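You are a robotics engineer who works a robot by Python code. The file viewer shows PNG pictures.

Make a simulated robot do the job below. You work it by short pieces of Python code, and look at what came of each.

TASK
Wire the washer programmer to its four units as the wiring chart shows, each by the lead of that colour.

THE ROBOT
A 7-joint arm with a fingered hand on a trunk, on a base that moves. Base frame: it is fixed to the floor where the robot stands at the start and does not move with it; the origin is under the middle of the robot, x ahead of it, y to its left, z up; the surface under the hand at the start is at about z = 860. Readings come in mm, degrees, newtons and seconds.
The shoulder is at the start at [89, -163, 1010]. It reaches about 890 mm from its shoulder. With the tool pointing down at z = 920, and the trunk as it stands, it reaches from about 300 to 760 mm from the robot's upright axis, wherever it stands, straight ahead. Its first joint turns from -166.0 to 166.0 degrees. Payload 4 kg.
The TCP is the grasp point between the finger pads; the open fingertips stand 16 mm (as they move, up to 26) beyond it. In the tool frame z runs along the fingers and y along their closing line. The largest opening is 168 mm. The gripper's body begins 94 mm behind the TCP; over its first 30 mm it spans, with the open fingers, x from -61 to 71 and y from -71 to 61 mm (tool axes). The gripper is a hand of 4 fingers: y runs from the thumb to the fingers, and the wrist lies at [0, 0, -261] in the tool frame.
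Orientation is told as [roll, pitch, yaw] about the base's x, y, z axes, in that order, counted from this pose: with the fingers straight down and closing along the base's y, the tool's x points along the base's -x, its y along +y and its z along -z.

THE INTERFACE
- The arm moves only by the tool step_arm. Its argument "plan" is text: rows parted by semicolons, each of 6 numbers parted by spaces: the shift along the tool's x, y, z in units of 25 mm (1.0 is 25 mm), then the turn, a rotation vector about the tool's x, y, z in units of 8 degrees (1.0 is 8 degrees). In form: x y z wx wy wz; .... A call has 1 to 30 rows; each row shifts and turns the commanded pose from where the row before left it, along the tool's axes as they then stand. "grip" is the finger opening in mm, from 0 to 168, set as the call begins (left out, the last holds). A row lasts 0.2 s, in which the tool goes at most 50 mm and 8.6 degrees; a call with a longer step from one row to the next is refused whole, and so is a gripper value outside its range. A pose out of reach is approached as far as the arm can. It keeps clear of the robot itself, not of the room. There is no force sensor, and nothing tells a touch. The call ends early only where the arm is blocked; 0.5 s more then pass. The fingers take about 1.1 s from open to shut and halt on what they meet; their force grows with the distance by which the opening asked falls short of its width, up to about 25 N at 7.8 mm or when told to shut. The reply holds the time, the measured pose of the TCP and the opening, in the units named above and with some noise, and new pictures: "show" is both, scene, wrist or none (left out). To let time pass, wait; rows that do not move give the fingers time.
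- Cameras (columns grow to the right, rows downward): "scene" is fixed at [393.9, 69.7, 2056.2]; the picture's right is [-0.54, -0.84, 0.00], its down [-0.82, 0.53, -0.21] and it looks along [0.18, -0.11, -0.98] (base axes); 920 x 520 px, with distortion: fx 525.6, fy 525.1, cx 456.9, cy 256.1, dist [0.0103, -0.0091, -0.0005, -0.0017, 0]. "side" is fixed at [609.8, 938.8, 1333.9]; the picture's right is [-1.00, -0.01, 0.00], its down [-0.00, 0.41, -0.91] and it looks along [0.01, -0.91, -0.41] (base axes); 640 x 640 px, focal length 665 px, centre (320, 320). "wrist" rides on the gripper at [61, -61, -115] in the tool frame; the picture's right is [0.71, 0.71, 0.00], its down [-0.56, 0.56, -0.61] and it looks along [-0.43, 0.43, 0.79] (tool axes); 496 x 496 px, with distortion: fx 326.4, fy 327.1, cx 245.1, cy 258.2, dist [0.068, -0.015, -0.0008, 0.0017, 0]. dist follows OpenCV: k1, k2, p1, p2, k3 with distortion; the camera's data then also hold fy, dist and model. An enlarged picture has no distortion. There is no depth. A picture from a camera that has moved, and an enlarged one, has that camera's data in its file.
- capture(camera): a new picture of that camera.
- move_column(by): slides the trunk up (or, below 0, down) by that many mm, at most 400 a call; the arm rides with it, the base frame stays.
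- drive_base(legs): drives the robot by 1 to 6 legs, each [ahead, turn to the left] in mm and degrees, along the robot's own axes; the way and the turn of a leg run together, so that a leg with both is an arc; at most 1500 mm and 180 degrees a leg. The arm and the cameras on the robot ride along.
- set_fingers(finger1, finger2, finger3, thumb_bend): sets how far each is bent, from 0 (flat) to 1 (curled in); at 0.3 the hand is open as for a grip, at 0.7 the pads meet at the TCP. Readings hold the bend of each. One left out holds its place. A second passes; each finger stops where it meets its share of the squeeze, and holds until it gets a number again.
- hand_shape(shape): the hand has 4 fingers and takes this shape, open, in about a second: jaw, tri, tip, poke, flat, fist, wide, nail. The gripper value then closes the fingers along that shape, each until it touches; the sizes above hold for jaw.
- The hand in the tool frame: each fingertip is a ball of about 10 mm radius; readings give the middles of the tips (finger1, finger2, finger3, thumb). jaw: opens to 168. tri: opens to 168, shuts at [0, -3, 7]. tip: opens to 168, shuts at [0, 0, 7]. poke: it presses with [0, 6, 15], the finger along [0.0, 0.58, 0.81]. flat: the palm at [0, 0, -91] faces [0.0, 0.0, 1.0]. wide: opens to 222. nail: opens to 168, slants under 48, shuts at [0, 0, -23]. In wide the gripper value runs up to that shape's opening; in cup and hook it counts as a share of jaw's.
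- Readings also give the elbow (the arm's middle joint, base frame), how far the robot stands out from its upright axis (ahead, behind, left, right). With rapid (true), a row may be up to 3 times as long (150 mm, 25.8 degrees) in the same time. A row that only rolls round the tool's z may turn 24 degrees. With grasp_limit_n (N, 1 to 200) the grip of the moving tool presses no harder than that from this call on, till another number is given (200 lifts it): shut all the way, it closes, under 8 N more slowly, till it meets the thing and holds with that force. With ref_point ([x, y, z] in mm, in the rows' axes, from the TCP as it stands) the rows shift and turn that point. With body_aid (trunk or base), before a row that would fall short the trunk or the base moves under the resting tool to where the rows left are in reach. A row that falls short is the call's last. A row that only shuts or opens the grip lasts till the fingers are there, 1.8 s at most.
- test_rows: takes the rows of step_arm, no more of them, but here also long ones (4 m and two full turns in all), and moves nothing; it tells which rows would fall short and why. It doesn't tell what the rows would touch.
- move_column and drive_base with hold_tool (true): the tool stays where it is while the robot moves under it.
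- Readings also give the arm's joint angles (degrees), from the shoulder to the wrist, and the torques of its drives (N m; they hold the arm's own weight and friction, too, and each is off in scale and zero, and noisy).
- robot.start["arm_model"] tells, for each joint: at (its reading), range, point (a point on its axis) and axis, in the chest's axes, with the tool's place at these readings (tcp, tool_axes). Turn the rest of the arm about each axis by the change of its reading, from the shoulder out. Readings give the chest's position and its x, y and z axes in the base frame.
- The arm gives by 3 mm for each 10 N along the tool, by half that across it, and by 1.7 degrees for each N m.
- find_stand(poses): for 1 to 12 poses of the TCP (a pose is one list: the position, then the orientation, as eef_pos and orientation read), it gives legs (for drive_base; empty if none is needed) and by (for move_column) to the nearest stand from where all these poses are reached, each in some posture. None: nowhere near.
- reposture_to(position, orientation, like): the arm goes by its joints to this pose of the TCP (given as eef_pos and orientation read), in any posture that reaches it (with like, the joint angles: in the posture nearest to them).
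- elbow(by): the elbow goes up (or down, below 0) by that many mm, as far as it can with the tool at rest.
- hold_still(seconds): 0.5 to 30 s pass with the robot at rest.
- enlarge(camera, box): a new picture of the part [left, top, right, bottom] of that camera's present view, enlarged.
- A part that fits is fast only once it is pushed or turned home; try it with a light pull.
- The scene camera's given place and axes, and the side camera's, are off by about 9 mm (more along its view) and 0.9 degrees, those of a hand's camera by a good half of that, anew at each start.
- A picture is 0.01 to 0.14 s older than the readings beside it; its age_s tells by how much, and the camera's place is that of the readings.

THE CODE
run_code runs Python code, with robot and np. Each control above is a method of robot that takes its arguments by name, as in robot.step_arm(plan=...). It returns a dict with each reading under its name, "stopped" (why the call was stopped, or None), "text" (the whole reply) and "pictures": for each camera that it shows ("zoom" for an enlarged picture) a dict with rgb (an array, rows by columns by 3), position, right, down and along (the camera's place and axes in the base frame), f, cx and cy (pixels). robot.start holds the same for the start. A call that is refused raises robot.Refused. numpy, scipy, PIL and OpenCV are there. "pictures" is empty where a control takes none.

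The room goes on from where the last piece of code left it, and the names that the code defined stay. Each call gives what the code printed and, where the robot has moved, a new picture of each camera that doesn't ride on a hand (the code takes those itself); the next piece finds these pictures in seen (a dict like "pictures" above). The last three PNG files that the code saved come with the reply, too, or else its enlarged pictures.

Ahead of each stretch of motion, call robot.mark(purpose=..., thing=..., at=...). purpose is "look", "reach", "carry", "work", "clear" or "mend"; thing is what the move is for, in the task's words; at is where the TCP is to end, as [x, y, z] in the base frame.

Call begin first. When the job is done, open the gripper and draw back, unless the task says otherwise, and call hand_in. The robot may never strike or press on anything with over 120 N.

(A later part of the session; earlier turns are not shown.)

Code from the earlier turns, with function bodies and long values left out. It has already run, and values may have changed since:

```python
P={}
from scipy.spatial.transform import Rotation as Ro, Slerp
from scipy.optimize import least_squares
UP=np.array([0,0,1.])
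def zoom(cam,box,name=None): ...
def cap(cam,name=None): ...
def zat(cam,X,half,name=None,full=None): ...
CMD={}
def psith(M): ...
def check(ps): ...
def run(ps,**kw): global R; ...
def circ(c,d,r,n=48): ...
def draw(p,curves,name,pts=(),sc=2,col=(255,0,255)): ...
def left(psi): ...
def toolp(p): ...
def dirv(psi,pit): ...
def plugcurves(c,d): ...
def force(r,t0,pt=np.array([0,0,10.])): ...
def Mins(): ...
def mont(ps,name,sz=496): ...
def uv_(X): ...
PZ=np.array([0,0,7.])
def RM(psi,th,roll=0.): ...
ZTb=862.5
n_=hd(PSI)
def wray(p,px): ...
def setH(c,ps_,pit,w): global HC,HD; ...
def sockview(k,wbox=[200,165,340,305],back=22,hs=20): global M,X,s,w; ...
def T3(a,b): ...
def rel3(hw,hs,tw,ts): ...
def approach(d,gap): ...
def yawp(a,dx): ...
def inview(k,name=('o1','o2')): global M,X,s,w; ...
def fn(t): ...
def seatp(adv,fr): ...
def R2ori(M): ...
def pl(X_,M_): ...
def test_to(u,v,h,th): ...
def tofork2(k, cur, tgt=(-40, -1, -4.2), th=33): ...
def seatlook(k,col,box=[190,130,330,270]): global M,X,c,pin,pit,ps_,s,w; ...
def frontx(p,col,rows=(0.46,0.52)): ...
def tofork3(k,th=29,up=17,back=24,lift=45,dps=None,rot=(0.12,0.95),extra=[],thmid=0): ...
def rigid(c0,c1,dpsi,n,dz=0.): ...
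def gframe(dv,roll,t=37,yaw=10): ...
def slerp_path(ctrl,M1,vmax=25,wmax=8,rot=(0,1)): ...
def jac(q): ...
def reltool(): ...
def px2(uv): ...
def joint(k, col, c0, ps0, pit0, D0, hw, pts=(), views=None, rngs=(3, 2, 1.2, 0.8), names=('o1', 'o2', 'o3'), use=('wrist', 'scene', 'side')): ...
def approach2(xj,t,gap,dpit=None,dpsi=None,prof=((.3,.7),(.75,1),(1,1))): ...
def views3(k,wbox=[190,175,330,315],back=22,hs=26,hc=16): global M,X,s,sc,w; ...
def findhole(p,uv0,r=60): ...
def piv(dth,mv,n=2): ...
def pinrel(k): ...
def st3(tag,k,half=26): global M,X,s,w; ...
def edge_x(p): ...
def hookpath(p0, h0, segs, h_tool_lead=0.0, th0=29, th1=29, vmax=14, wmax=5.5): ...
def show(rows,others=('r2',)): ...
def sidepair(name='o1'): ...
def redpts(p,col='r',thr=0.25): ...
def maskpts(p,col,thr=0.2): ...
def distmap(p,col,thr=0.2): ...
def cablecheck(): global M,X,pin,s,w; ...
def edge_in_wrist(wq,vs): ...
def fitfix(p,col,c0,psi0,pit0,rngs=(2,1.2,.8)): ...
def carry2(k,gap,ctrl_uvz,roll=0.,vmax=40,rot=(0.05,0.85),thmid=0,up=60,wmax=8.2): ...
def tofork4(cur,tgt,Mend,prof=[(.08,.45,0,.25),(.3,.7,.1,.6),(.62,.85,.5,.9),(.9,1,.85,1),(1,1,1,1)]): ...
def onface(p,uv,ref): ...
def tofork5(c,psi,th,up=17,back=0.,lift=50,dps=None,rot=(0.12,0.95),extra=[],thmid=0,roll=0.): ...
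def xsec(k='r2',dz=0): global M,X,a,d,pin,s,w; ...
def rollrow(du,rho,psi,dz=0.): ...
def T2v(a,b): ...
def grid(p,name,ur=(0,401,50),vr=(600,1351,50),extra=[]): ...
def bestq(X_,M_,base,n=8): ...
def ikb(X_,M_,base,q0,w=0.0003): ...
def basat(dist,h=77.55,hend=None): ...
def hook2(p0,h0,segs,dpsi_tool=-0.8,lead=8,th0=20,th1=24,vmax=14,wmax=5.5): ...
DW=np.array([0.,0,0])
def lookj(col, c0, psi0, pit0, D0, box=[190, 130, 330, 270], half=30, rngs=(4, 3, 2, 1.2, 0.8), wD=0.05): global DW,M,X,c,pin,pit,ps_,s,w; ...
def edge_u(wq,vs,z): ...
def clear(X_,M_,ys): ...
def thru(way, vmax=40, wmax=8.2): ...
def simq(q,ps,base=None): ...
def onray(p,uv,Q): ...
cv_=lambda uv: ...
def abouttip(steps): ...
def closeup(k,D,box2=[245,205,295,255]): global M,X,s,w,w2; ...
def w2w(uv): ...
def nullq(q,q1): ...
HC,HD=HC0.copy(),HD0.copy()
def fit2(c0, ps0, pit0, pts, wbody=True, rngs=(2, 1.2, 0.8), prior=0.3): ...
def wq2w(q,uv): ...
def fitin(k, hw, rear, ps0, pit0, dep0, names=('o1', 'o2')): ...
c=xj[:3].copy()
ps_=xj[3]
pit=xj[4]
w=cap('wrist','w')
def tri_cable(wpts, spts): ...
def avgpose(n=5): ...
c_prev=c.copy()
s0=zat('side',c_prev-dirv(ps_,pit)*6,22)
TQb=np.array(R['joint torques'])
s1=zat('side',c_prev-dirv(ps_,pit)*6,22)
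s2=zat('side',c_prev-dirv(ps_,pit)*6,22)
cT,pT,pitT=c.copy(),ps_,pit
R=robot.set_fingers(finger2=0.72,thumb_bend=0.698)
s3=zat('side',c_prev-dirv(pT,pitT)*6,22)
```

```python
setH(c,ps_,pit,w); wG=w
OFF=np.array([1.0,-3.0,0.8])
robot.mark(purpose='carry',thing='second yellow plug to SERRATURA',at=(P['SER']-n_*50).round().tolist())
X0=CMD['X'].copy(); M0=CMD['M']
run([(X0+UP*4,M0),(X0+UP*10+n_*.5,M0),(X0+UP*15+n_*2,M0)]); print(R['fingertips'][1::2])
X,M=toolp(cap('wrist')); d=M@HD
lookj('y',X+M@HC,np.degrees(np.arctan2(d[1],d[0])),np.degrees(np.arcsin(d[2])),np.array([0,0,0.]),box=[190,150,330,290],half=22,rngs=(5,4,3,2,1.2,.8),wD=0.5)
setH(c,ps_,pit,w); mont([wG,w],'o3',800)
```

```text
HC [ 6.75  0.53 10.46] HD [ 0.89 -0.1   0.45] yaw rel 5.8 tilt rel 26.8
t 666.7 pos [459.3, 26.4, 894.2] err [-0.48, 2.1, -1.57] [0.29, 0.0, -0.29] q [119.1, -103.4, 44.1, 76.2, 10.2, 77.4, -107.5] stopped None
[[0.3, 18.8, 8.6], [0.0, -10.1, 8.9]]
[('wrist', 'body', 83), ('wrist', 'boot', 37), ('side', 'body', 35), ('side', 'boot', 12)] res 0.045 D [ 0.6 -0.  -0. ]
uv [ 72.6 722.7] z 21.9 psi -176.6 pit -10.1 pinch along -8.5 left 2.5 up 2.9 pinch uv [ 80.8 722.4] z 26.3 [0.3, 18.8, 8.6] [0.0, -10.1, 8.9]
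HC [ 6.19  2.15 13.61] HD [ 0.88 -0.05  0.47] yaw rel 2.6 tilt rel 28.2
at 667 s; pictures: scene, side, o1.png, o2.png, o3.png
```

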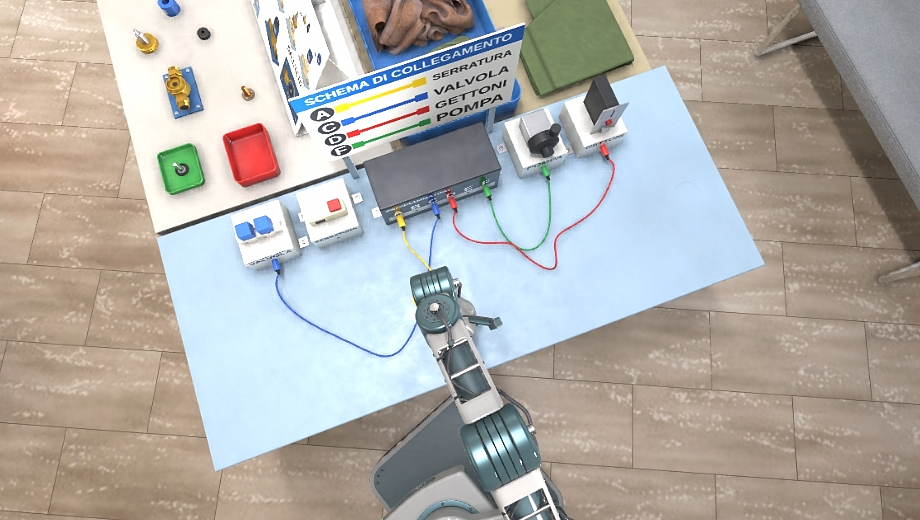

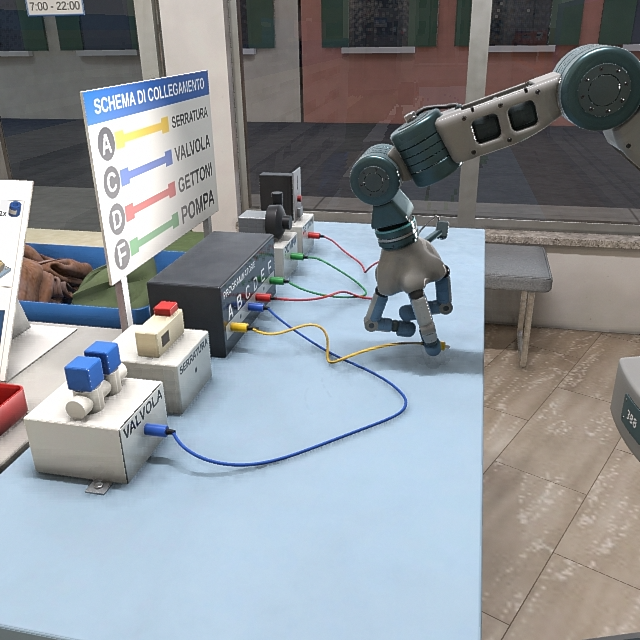

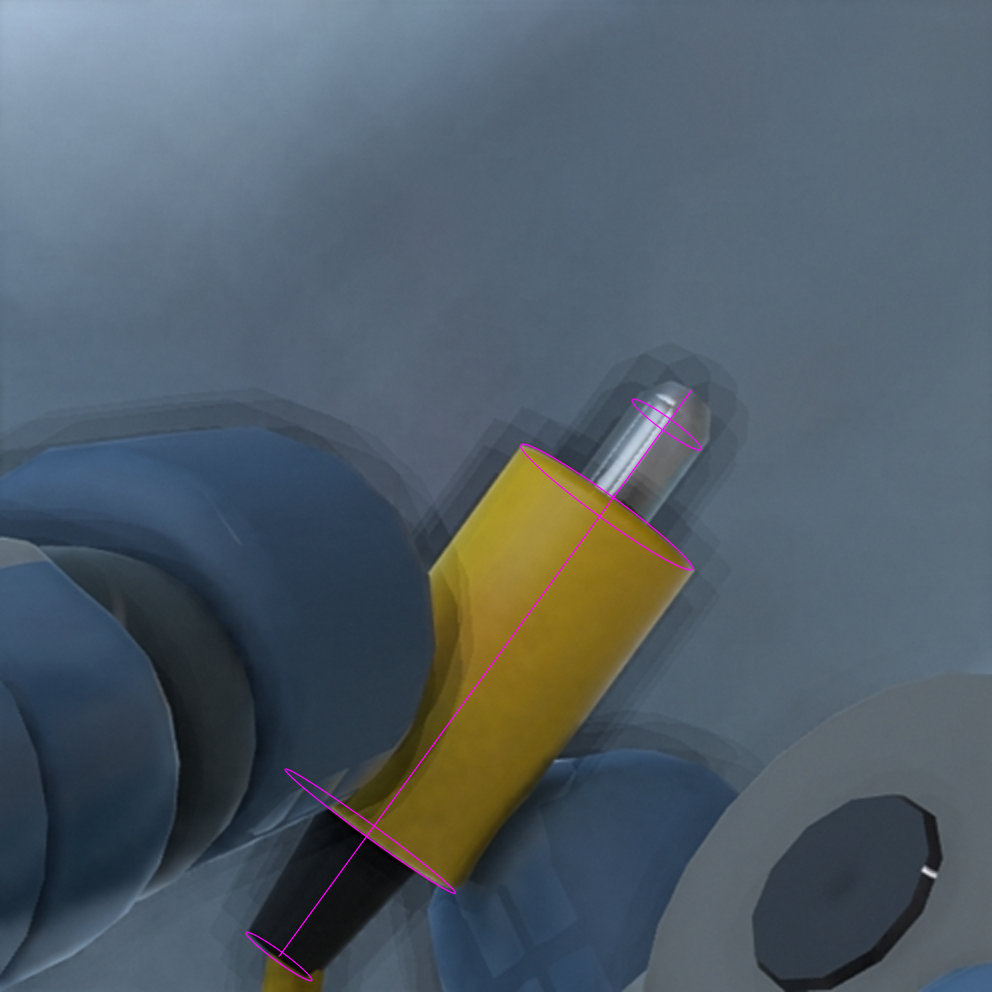

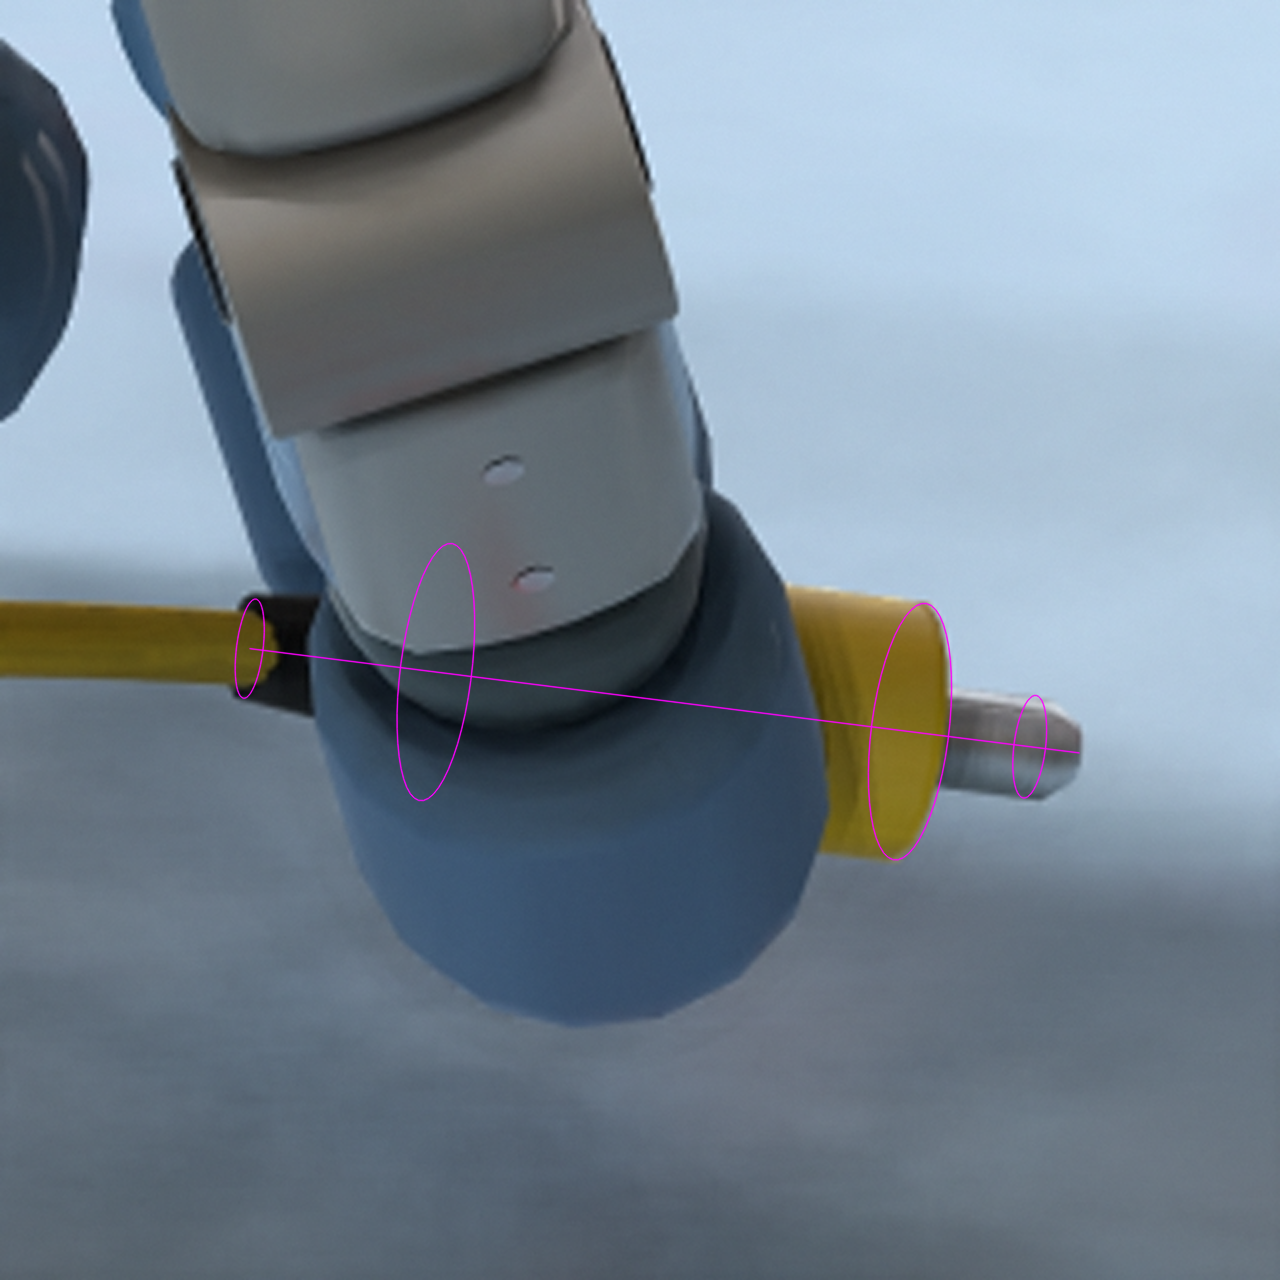

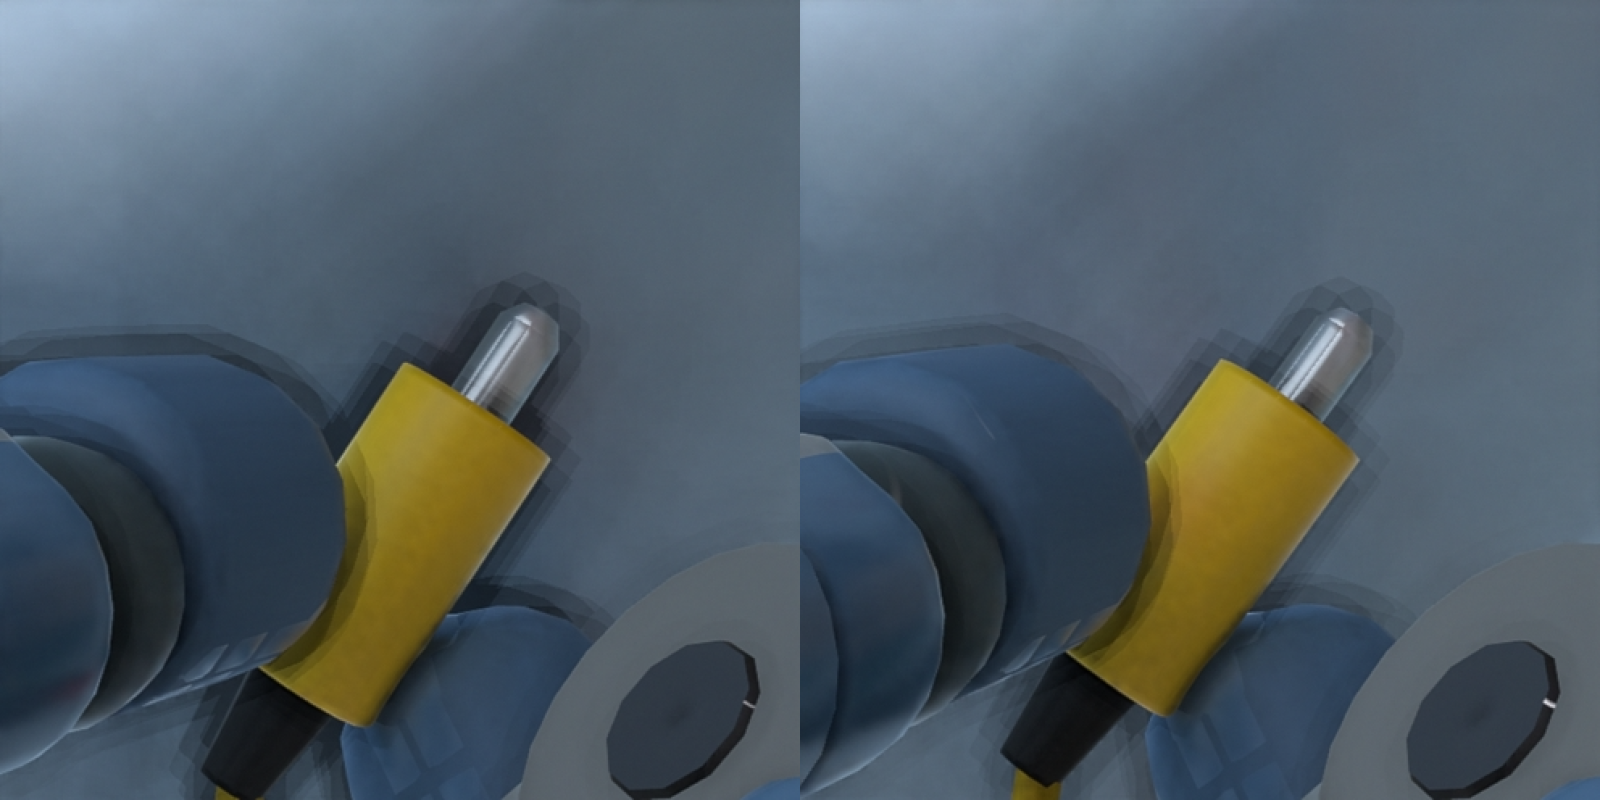

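```python
print(R['bend'],P['SER'])
Mi=Mins(); Xe=P['SER']-n_*21-Mi@(HC+HD*22.4)
g=least_squares(lambda a:Ro.from_matrix(RM(*a).T@Mi).as_rotvec(),[*psith(Mi),0]).x; print(g, Mi@HD)
pe=Xe+Mi@PZ; ue,ve=uv_(pe); ze=pe[2]-ZTb; print(ue,ve,ze)
OFF=np.array([1.0,-3.0,0.8])
ps=thru([(90,745,42,165,19,0),(125,812,52,122,21,0),(190,885,56,68,24,0),(262,910,52,18,26,0),(ue-20,ve+3,ze+3,g[0]+5,g[1],g[2]),(ue,ve,ze,*g)],vmax=34)
t_=check(ps); print(len(ps),t_.split('\n')[0]); qq=simq(R['joint angles'],ps); print(qq[::3].round(0),qq[-1].round(0))
print([round(np.linalg.norm(X_+M_@(HC-HD*23)-(P['A']-n_*35.6))) for X_,M_ in ps])
s=zat('side',P['SER']-n_*10,45); draw(s,[circ(P['SER'],n_,3.2)],'o2'); sc=zat('scene',P['SER'],20); draw(sc,[circ(P['SER'],n_,3.2)],'o3')
```

```text
[1.0, 0.65, 0.71, 0.7] [794.55 132.37 902.05]
[-15.04  28.22  -0.17] [ 0.98 -0.21  0.  ]
334.8352646519533 901.0257290096835 42.44875473798038
25 every row is in reach
[[ 120. -103.   44.   75.    8.   79. -102.    0.]
 [ 106.  -85.   41.   79.  -25.   78.  -52.    0.]
 [  95.  -71.   37.   87.  -38.   70.  -19.    0.]
 [  91.  -67.   34.   91.  -40.   59.    6.    0.]
 [  90.  -69.   31.   96.  -36.   47.   27.    0.]
 [  89.  -73.   28.  101.  -27.   36.   47.    0.]
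 [  86.  -77.   26.  104.  -14.   27.   69.    0.]
 [  81.  -80.   27.  103.    2.   22.   92.    0.]
 [  72.  -76.   34.   95.   14.   25.  108.    0.]] [ 72. -76.  34.  95.  14.  25. 108.   0.]
[254, 247, 240, 234, 229, 224, 219, 215, 210, 207, 203, 200, 197, 194, 191, 188, 185, 182, 178, 173, 168, 162, 155, 147, 142]
at 667 s; pictures: scene, side, o2.png, o3.png
```

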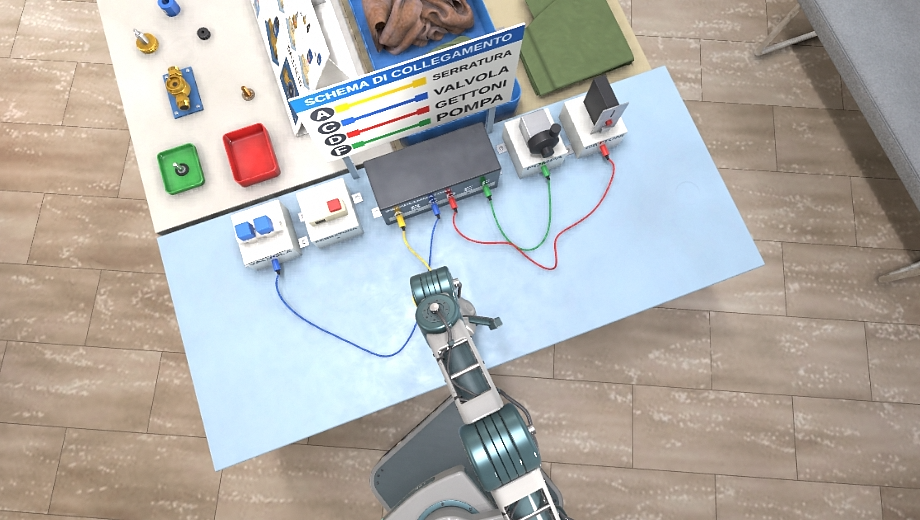

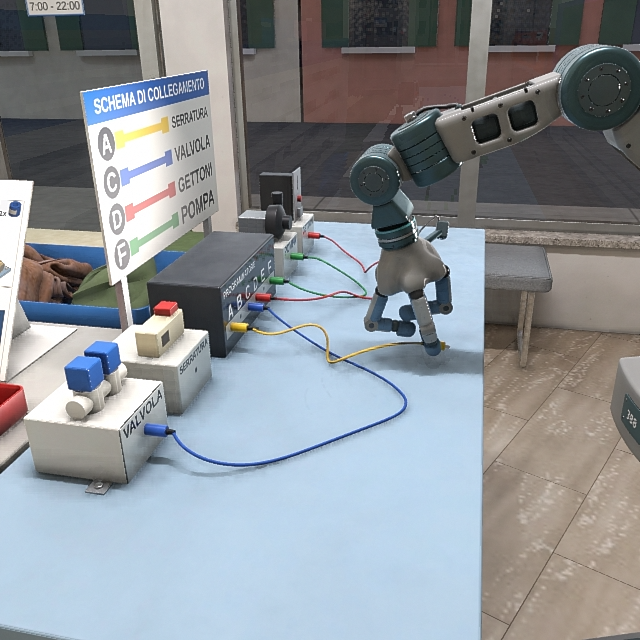

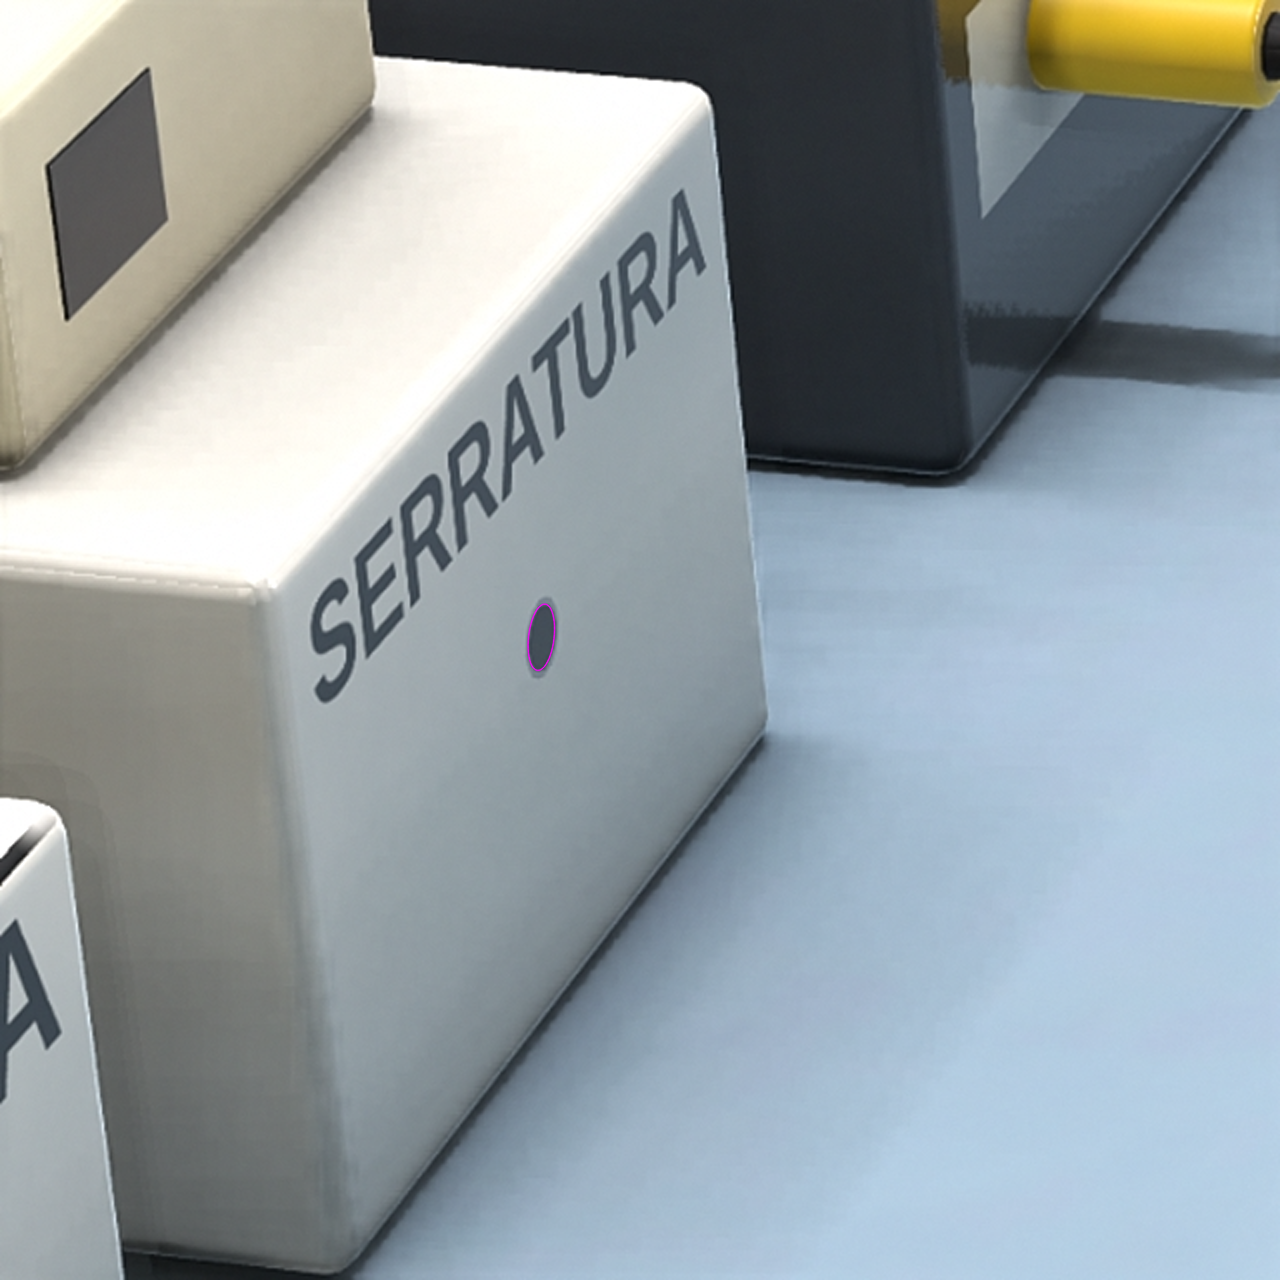

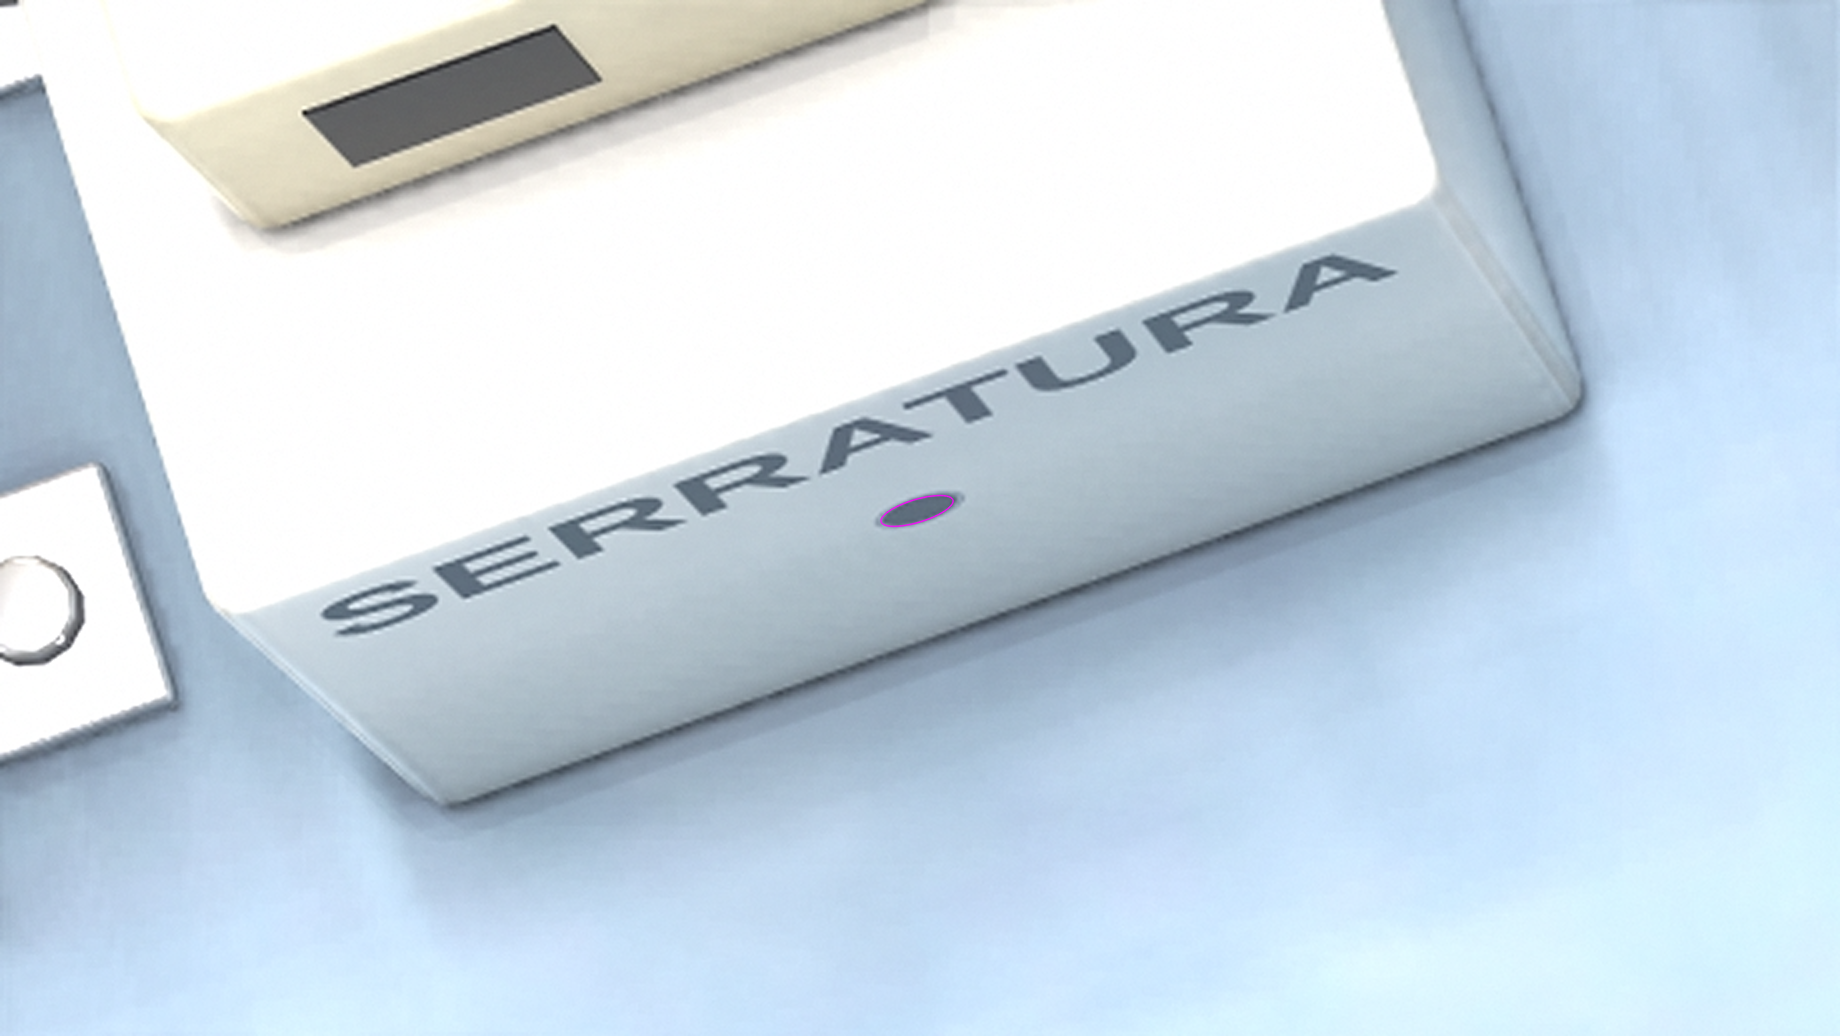

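```python
ps=thru([(97,744,42,166,19,0),(130,812,52,122,21,0),(190,885,56,68,24,0),(262,910,52,18,26,0),(ue-20,ve+3,ze+3,g[0]+5,g[1],g[2]),(ue,ve,ze,*g)],vmax=34)
qq=simq(R['joint angles'],ps); print(len(ps),qq[:5,0].round(1))
wH=w; run(ps[:8]); print(R['fingertips'][1::2])
w=zoom('wrist',[190,150,330,290]); mont([wH,w],'o1',800); rest=ps[8:]
```

```text
25 [119.2 116.3 109.6 103.4  98.7]
t 668.8 pos [527.4, 102.8, 921.4] err [-2.92, 1.82, -0.7] [0.16, -0.12, 0.2] q [91.2, -67.1, 35.7, 88.2, -39.8, 66.5, -10.0] stopped None
[[0.3, 18.8, 8.6], [0.0, -10.1, 8.9]]
at 669 s; pictures: scene, side, o1.png
```

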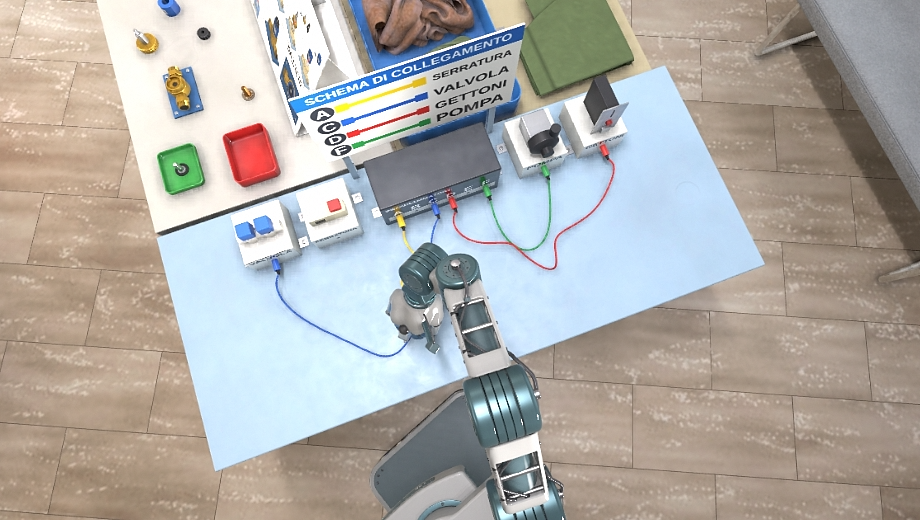

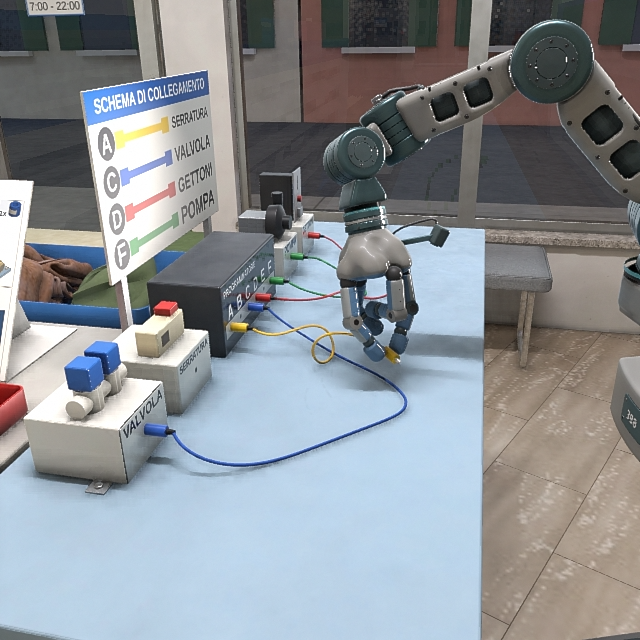

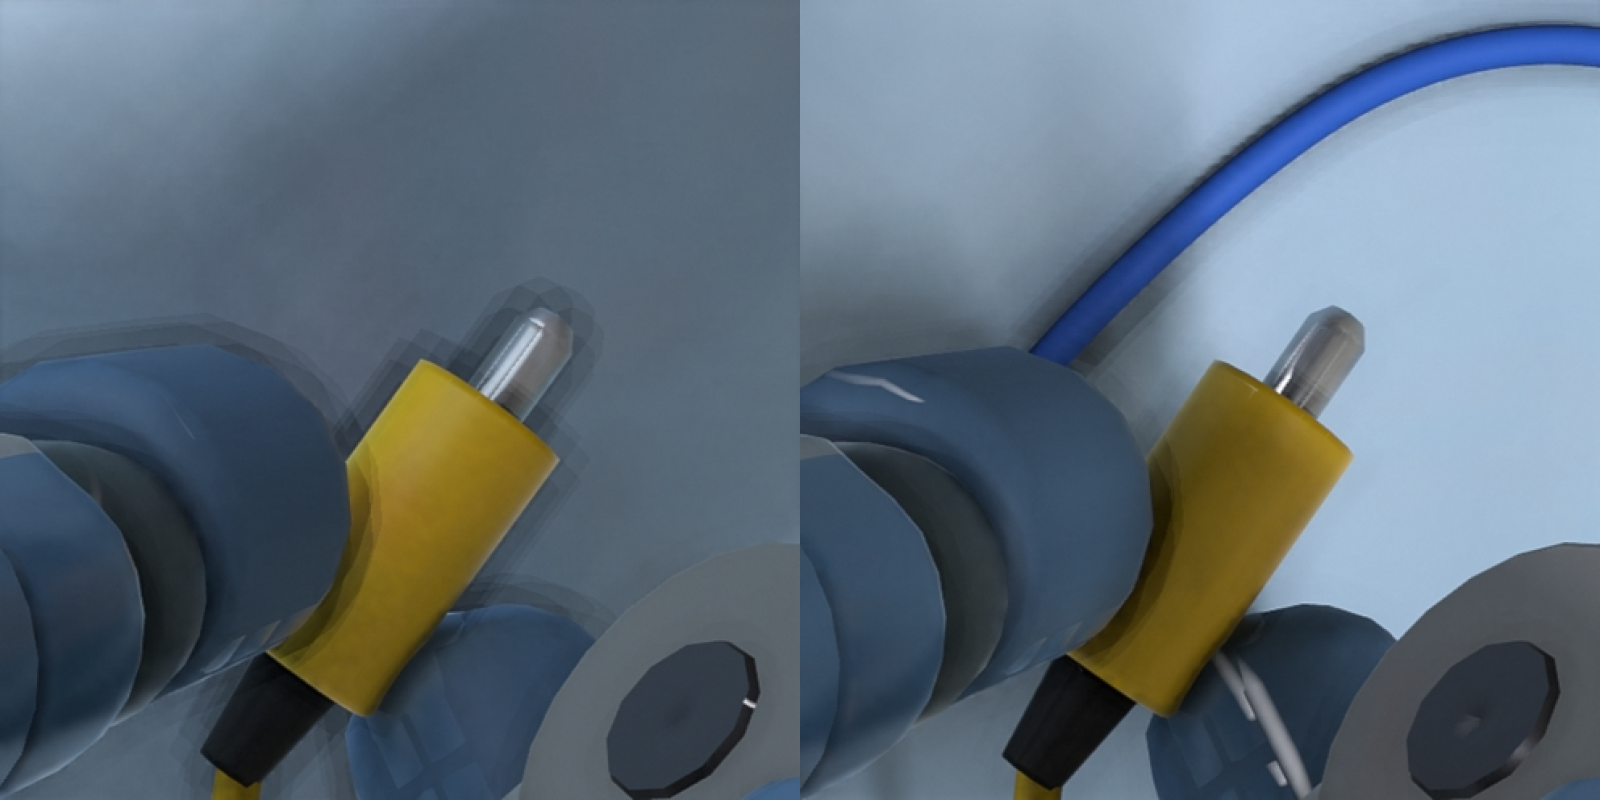

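```python
print(check(rest).split('\n')[0])
run(rest); print(R['fingertips'][1::2]); TQb=np.array(R['joint torques'])
w=zoom('wrist',[190,120,360,290]); X,M=toolp(w); s=zat('side',P['SER']-n_*32,30); cc=X+M@HC
draw(w,plugcurves(cc,M@HD)+[circ(P['SER'],n_,3.2)],'o1'); draw(s,plugcurves(cc,M@HD)+[circ(P['SER'],n_,3.2)],'o2')
```

```text
every row is in reach
t 672.8 pos [738.9, 147.5, 911.9] err [-3.35, 3.61, -0.02] [0.18, -0.34, -0.01] q [69.8, -73.3, 32.4, 96.3, 13.6, 24.8, 108.4] stopped None
[[0.1, 18.6, 9.7], [0.0, -10.1, 8.9]]
at 673 s; pictures: scene, side, o1.png, o2.png
```

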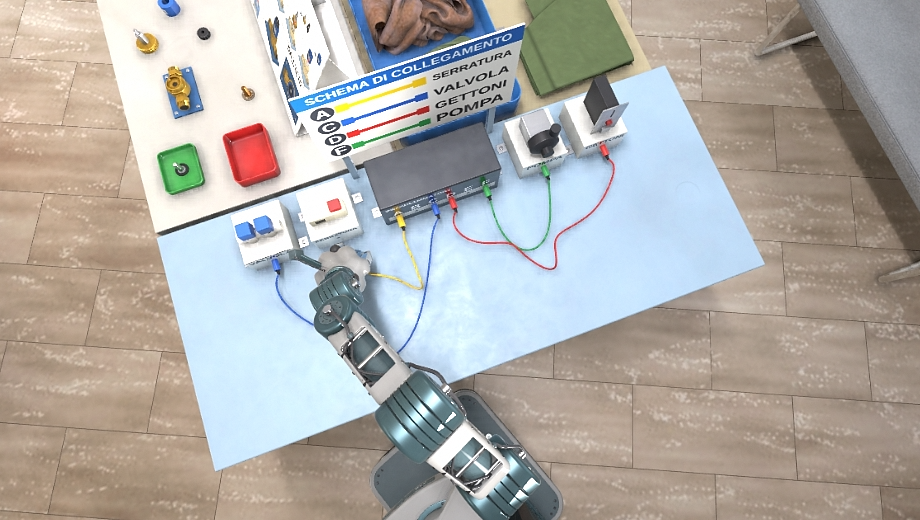

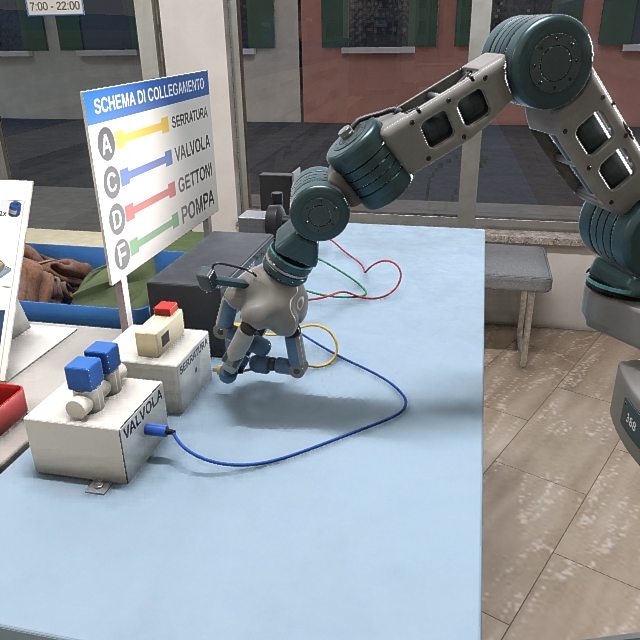

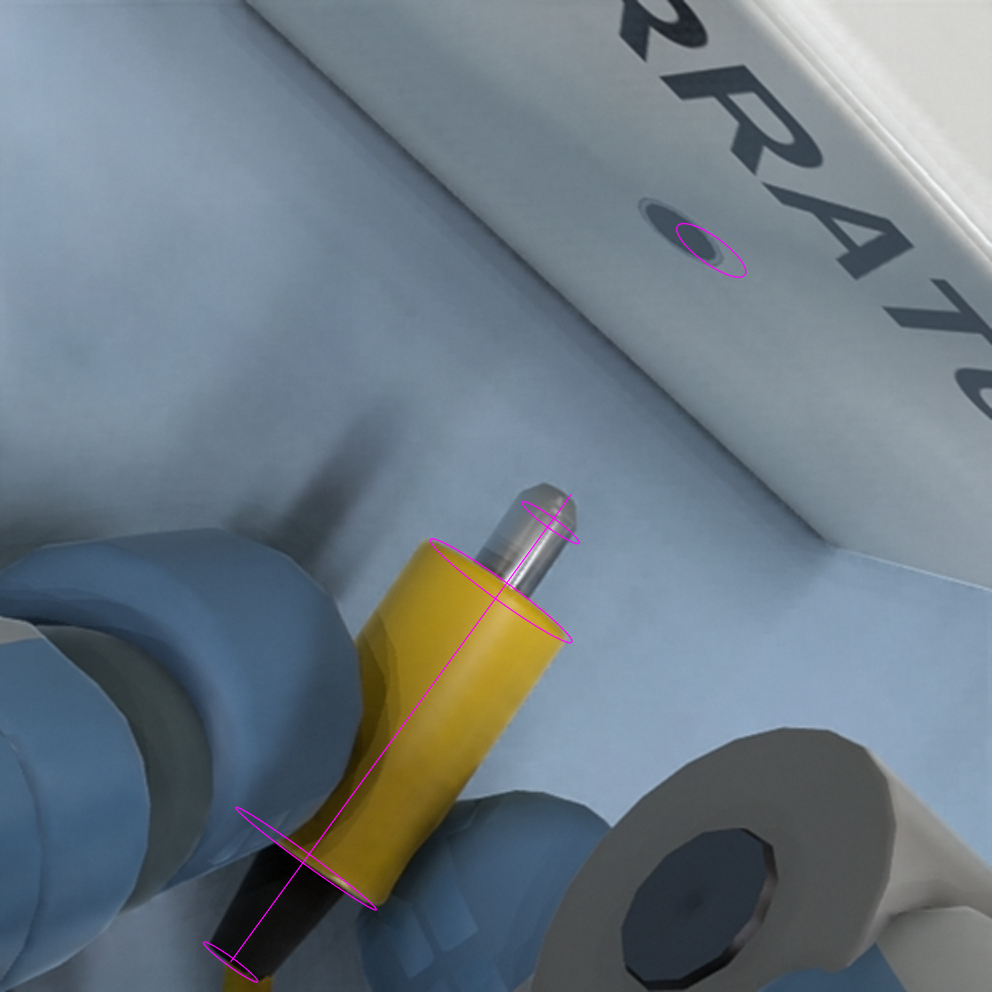

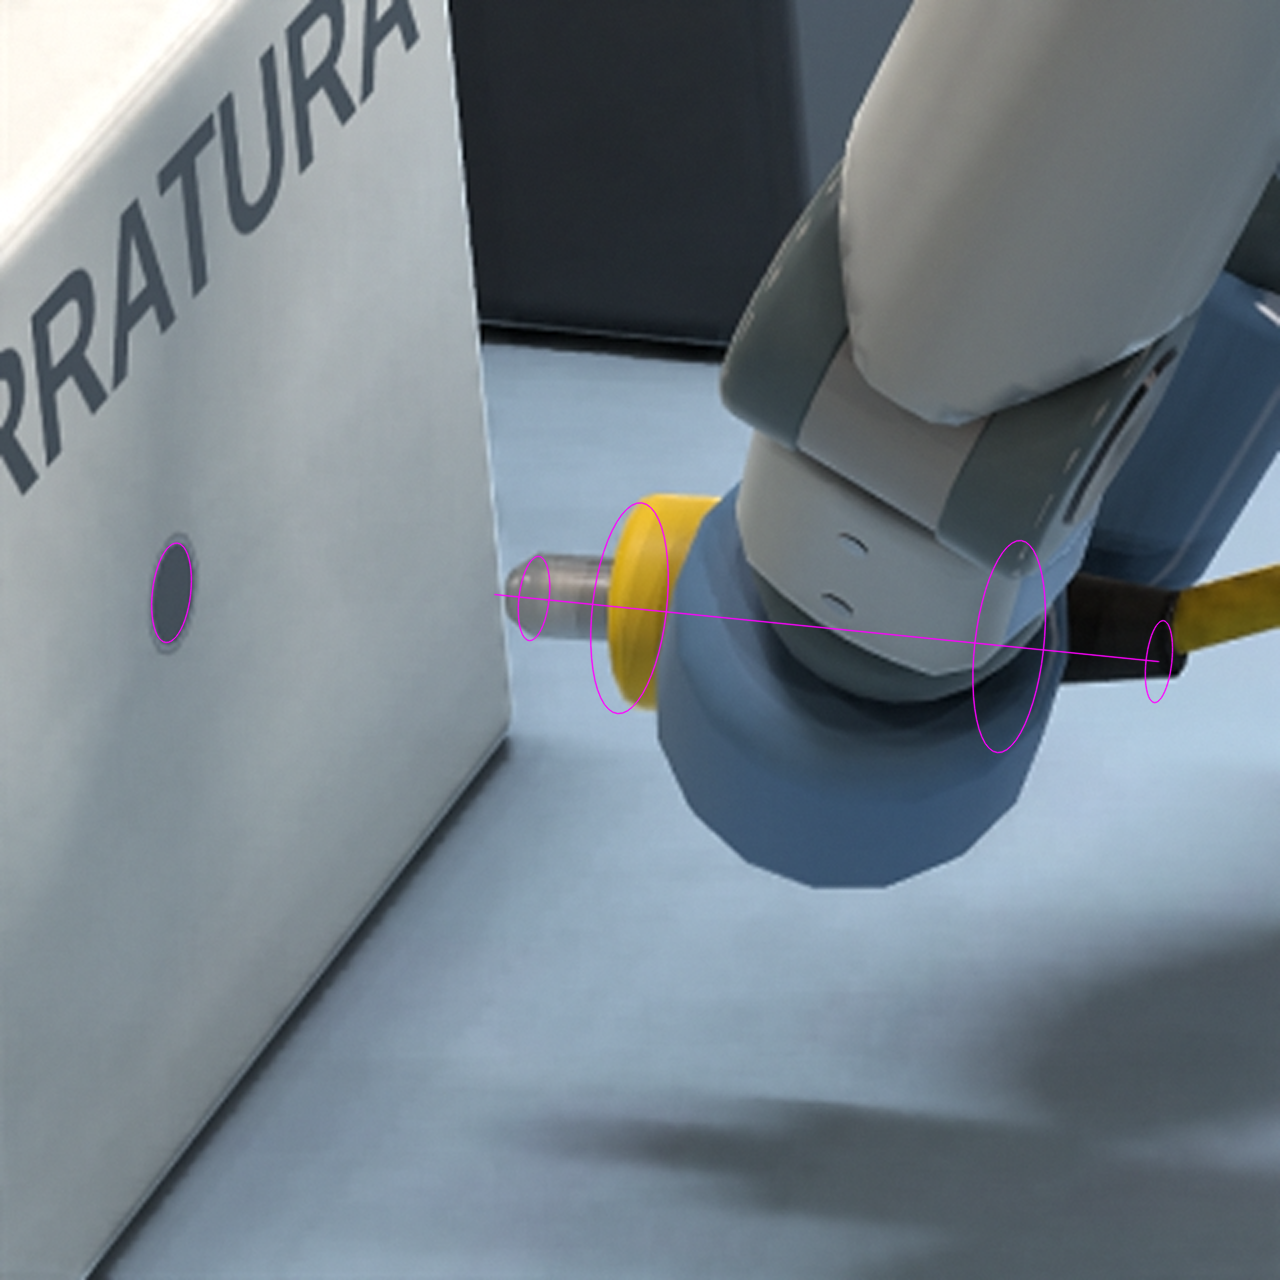

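```python
xj,t=joint('SER','y',X+M@HC,-12,-1,[0,0,0],(680,232),pts=[('wrist',22.4,(559,488)),('side',22.4,(505,595)),('side',-22.8,(1174,634))],views=dict(wrist=w,side=s),use=('wrist','side'),names=('o1','o2'))
setH(xj[:3]+xj[5:8],xj[3],xj[4],w); print(psith(M)); r_=PZ-HC; print('ahead %.1f above %.1f'%(r_@HD,np.cross(HD,[0,1,0])@r_)); D=xj[5:8]
```

```text
[('wrist', 83), ('side', 27)] res 0.06 psi -11.3 pit -1.8 tip-hole -21.05 -4.98 -0.60 D [ 0.3  2.6 -1. ]
HC [ 5.37  2.9  15.19] HD [ 0.86 -0.06  0.5 ] yaw rel 3.7 tilt rel 30.3
(np.float64(-15.016020728887737), np.float64(28.4181210710824))
ahead -8.6 above -4.4
at 673 s; pictures: o1.png, o2.png
```

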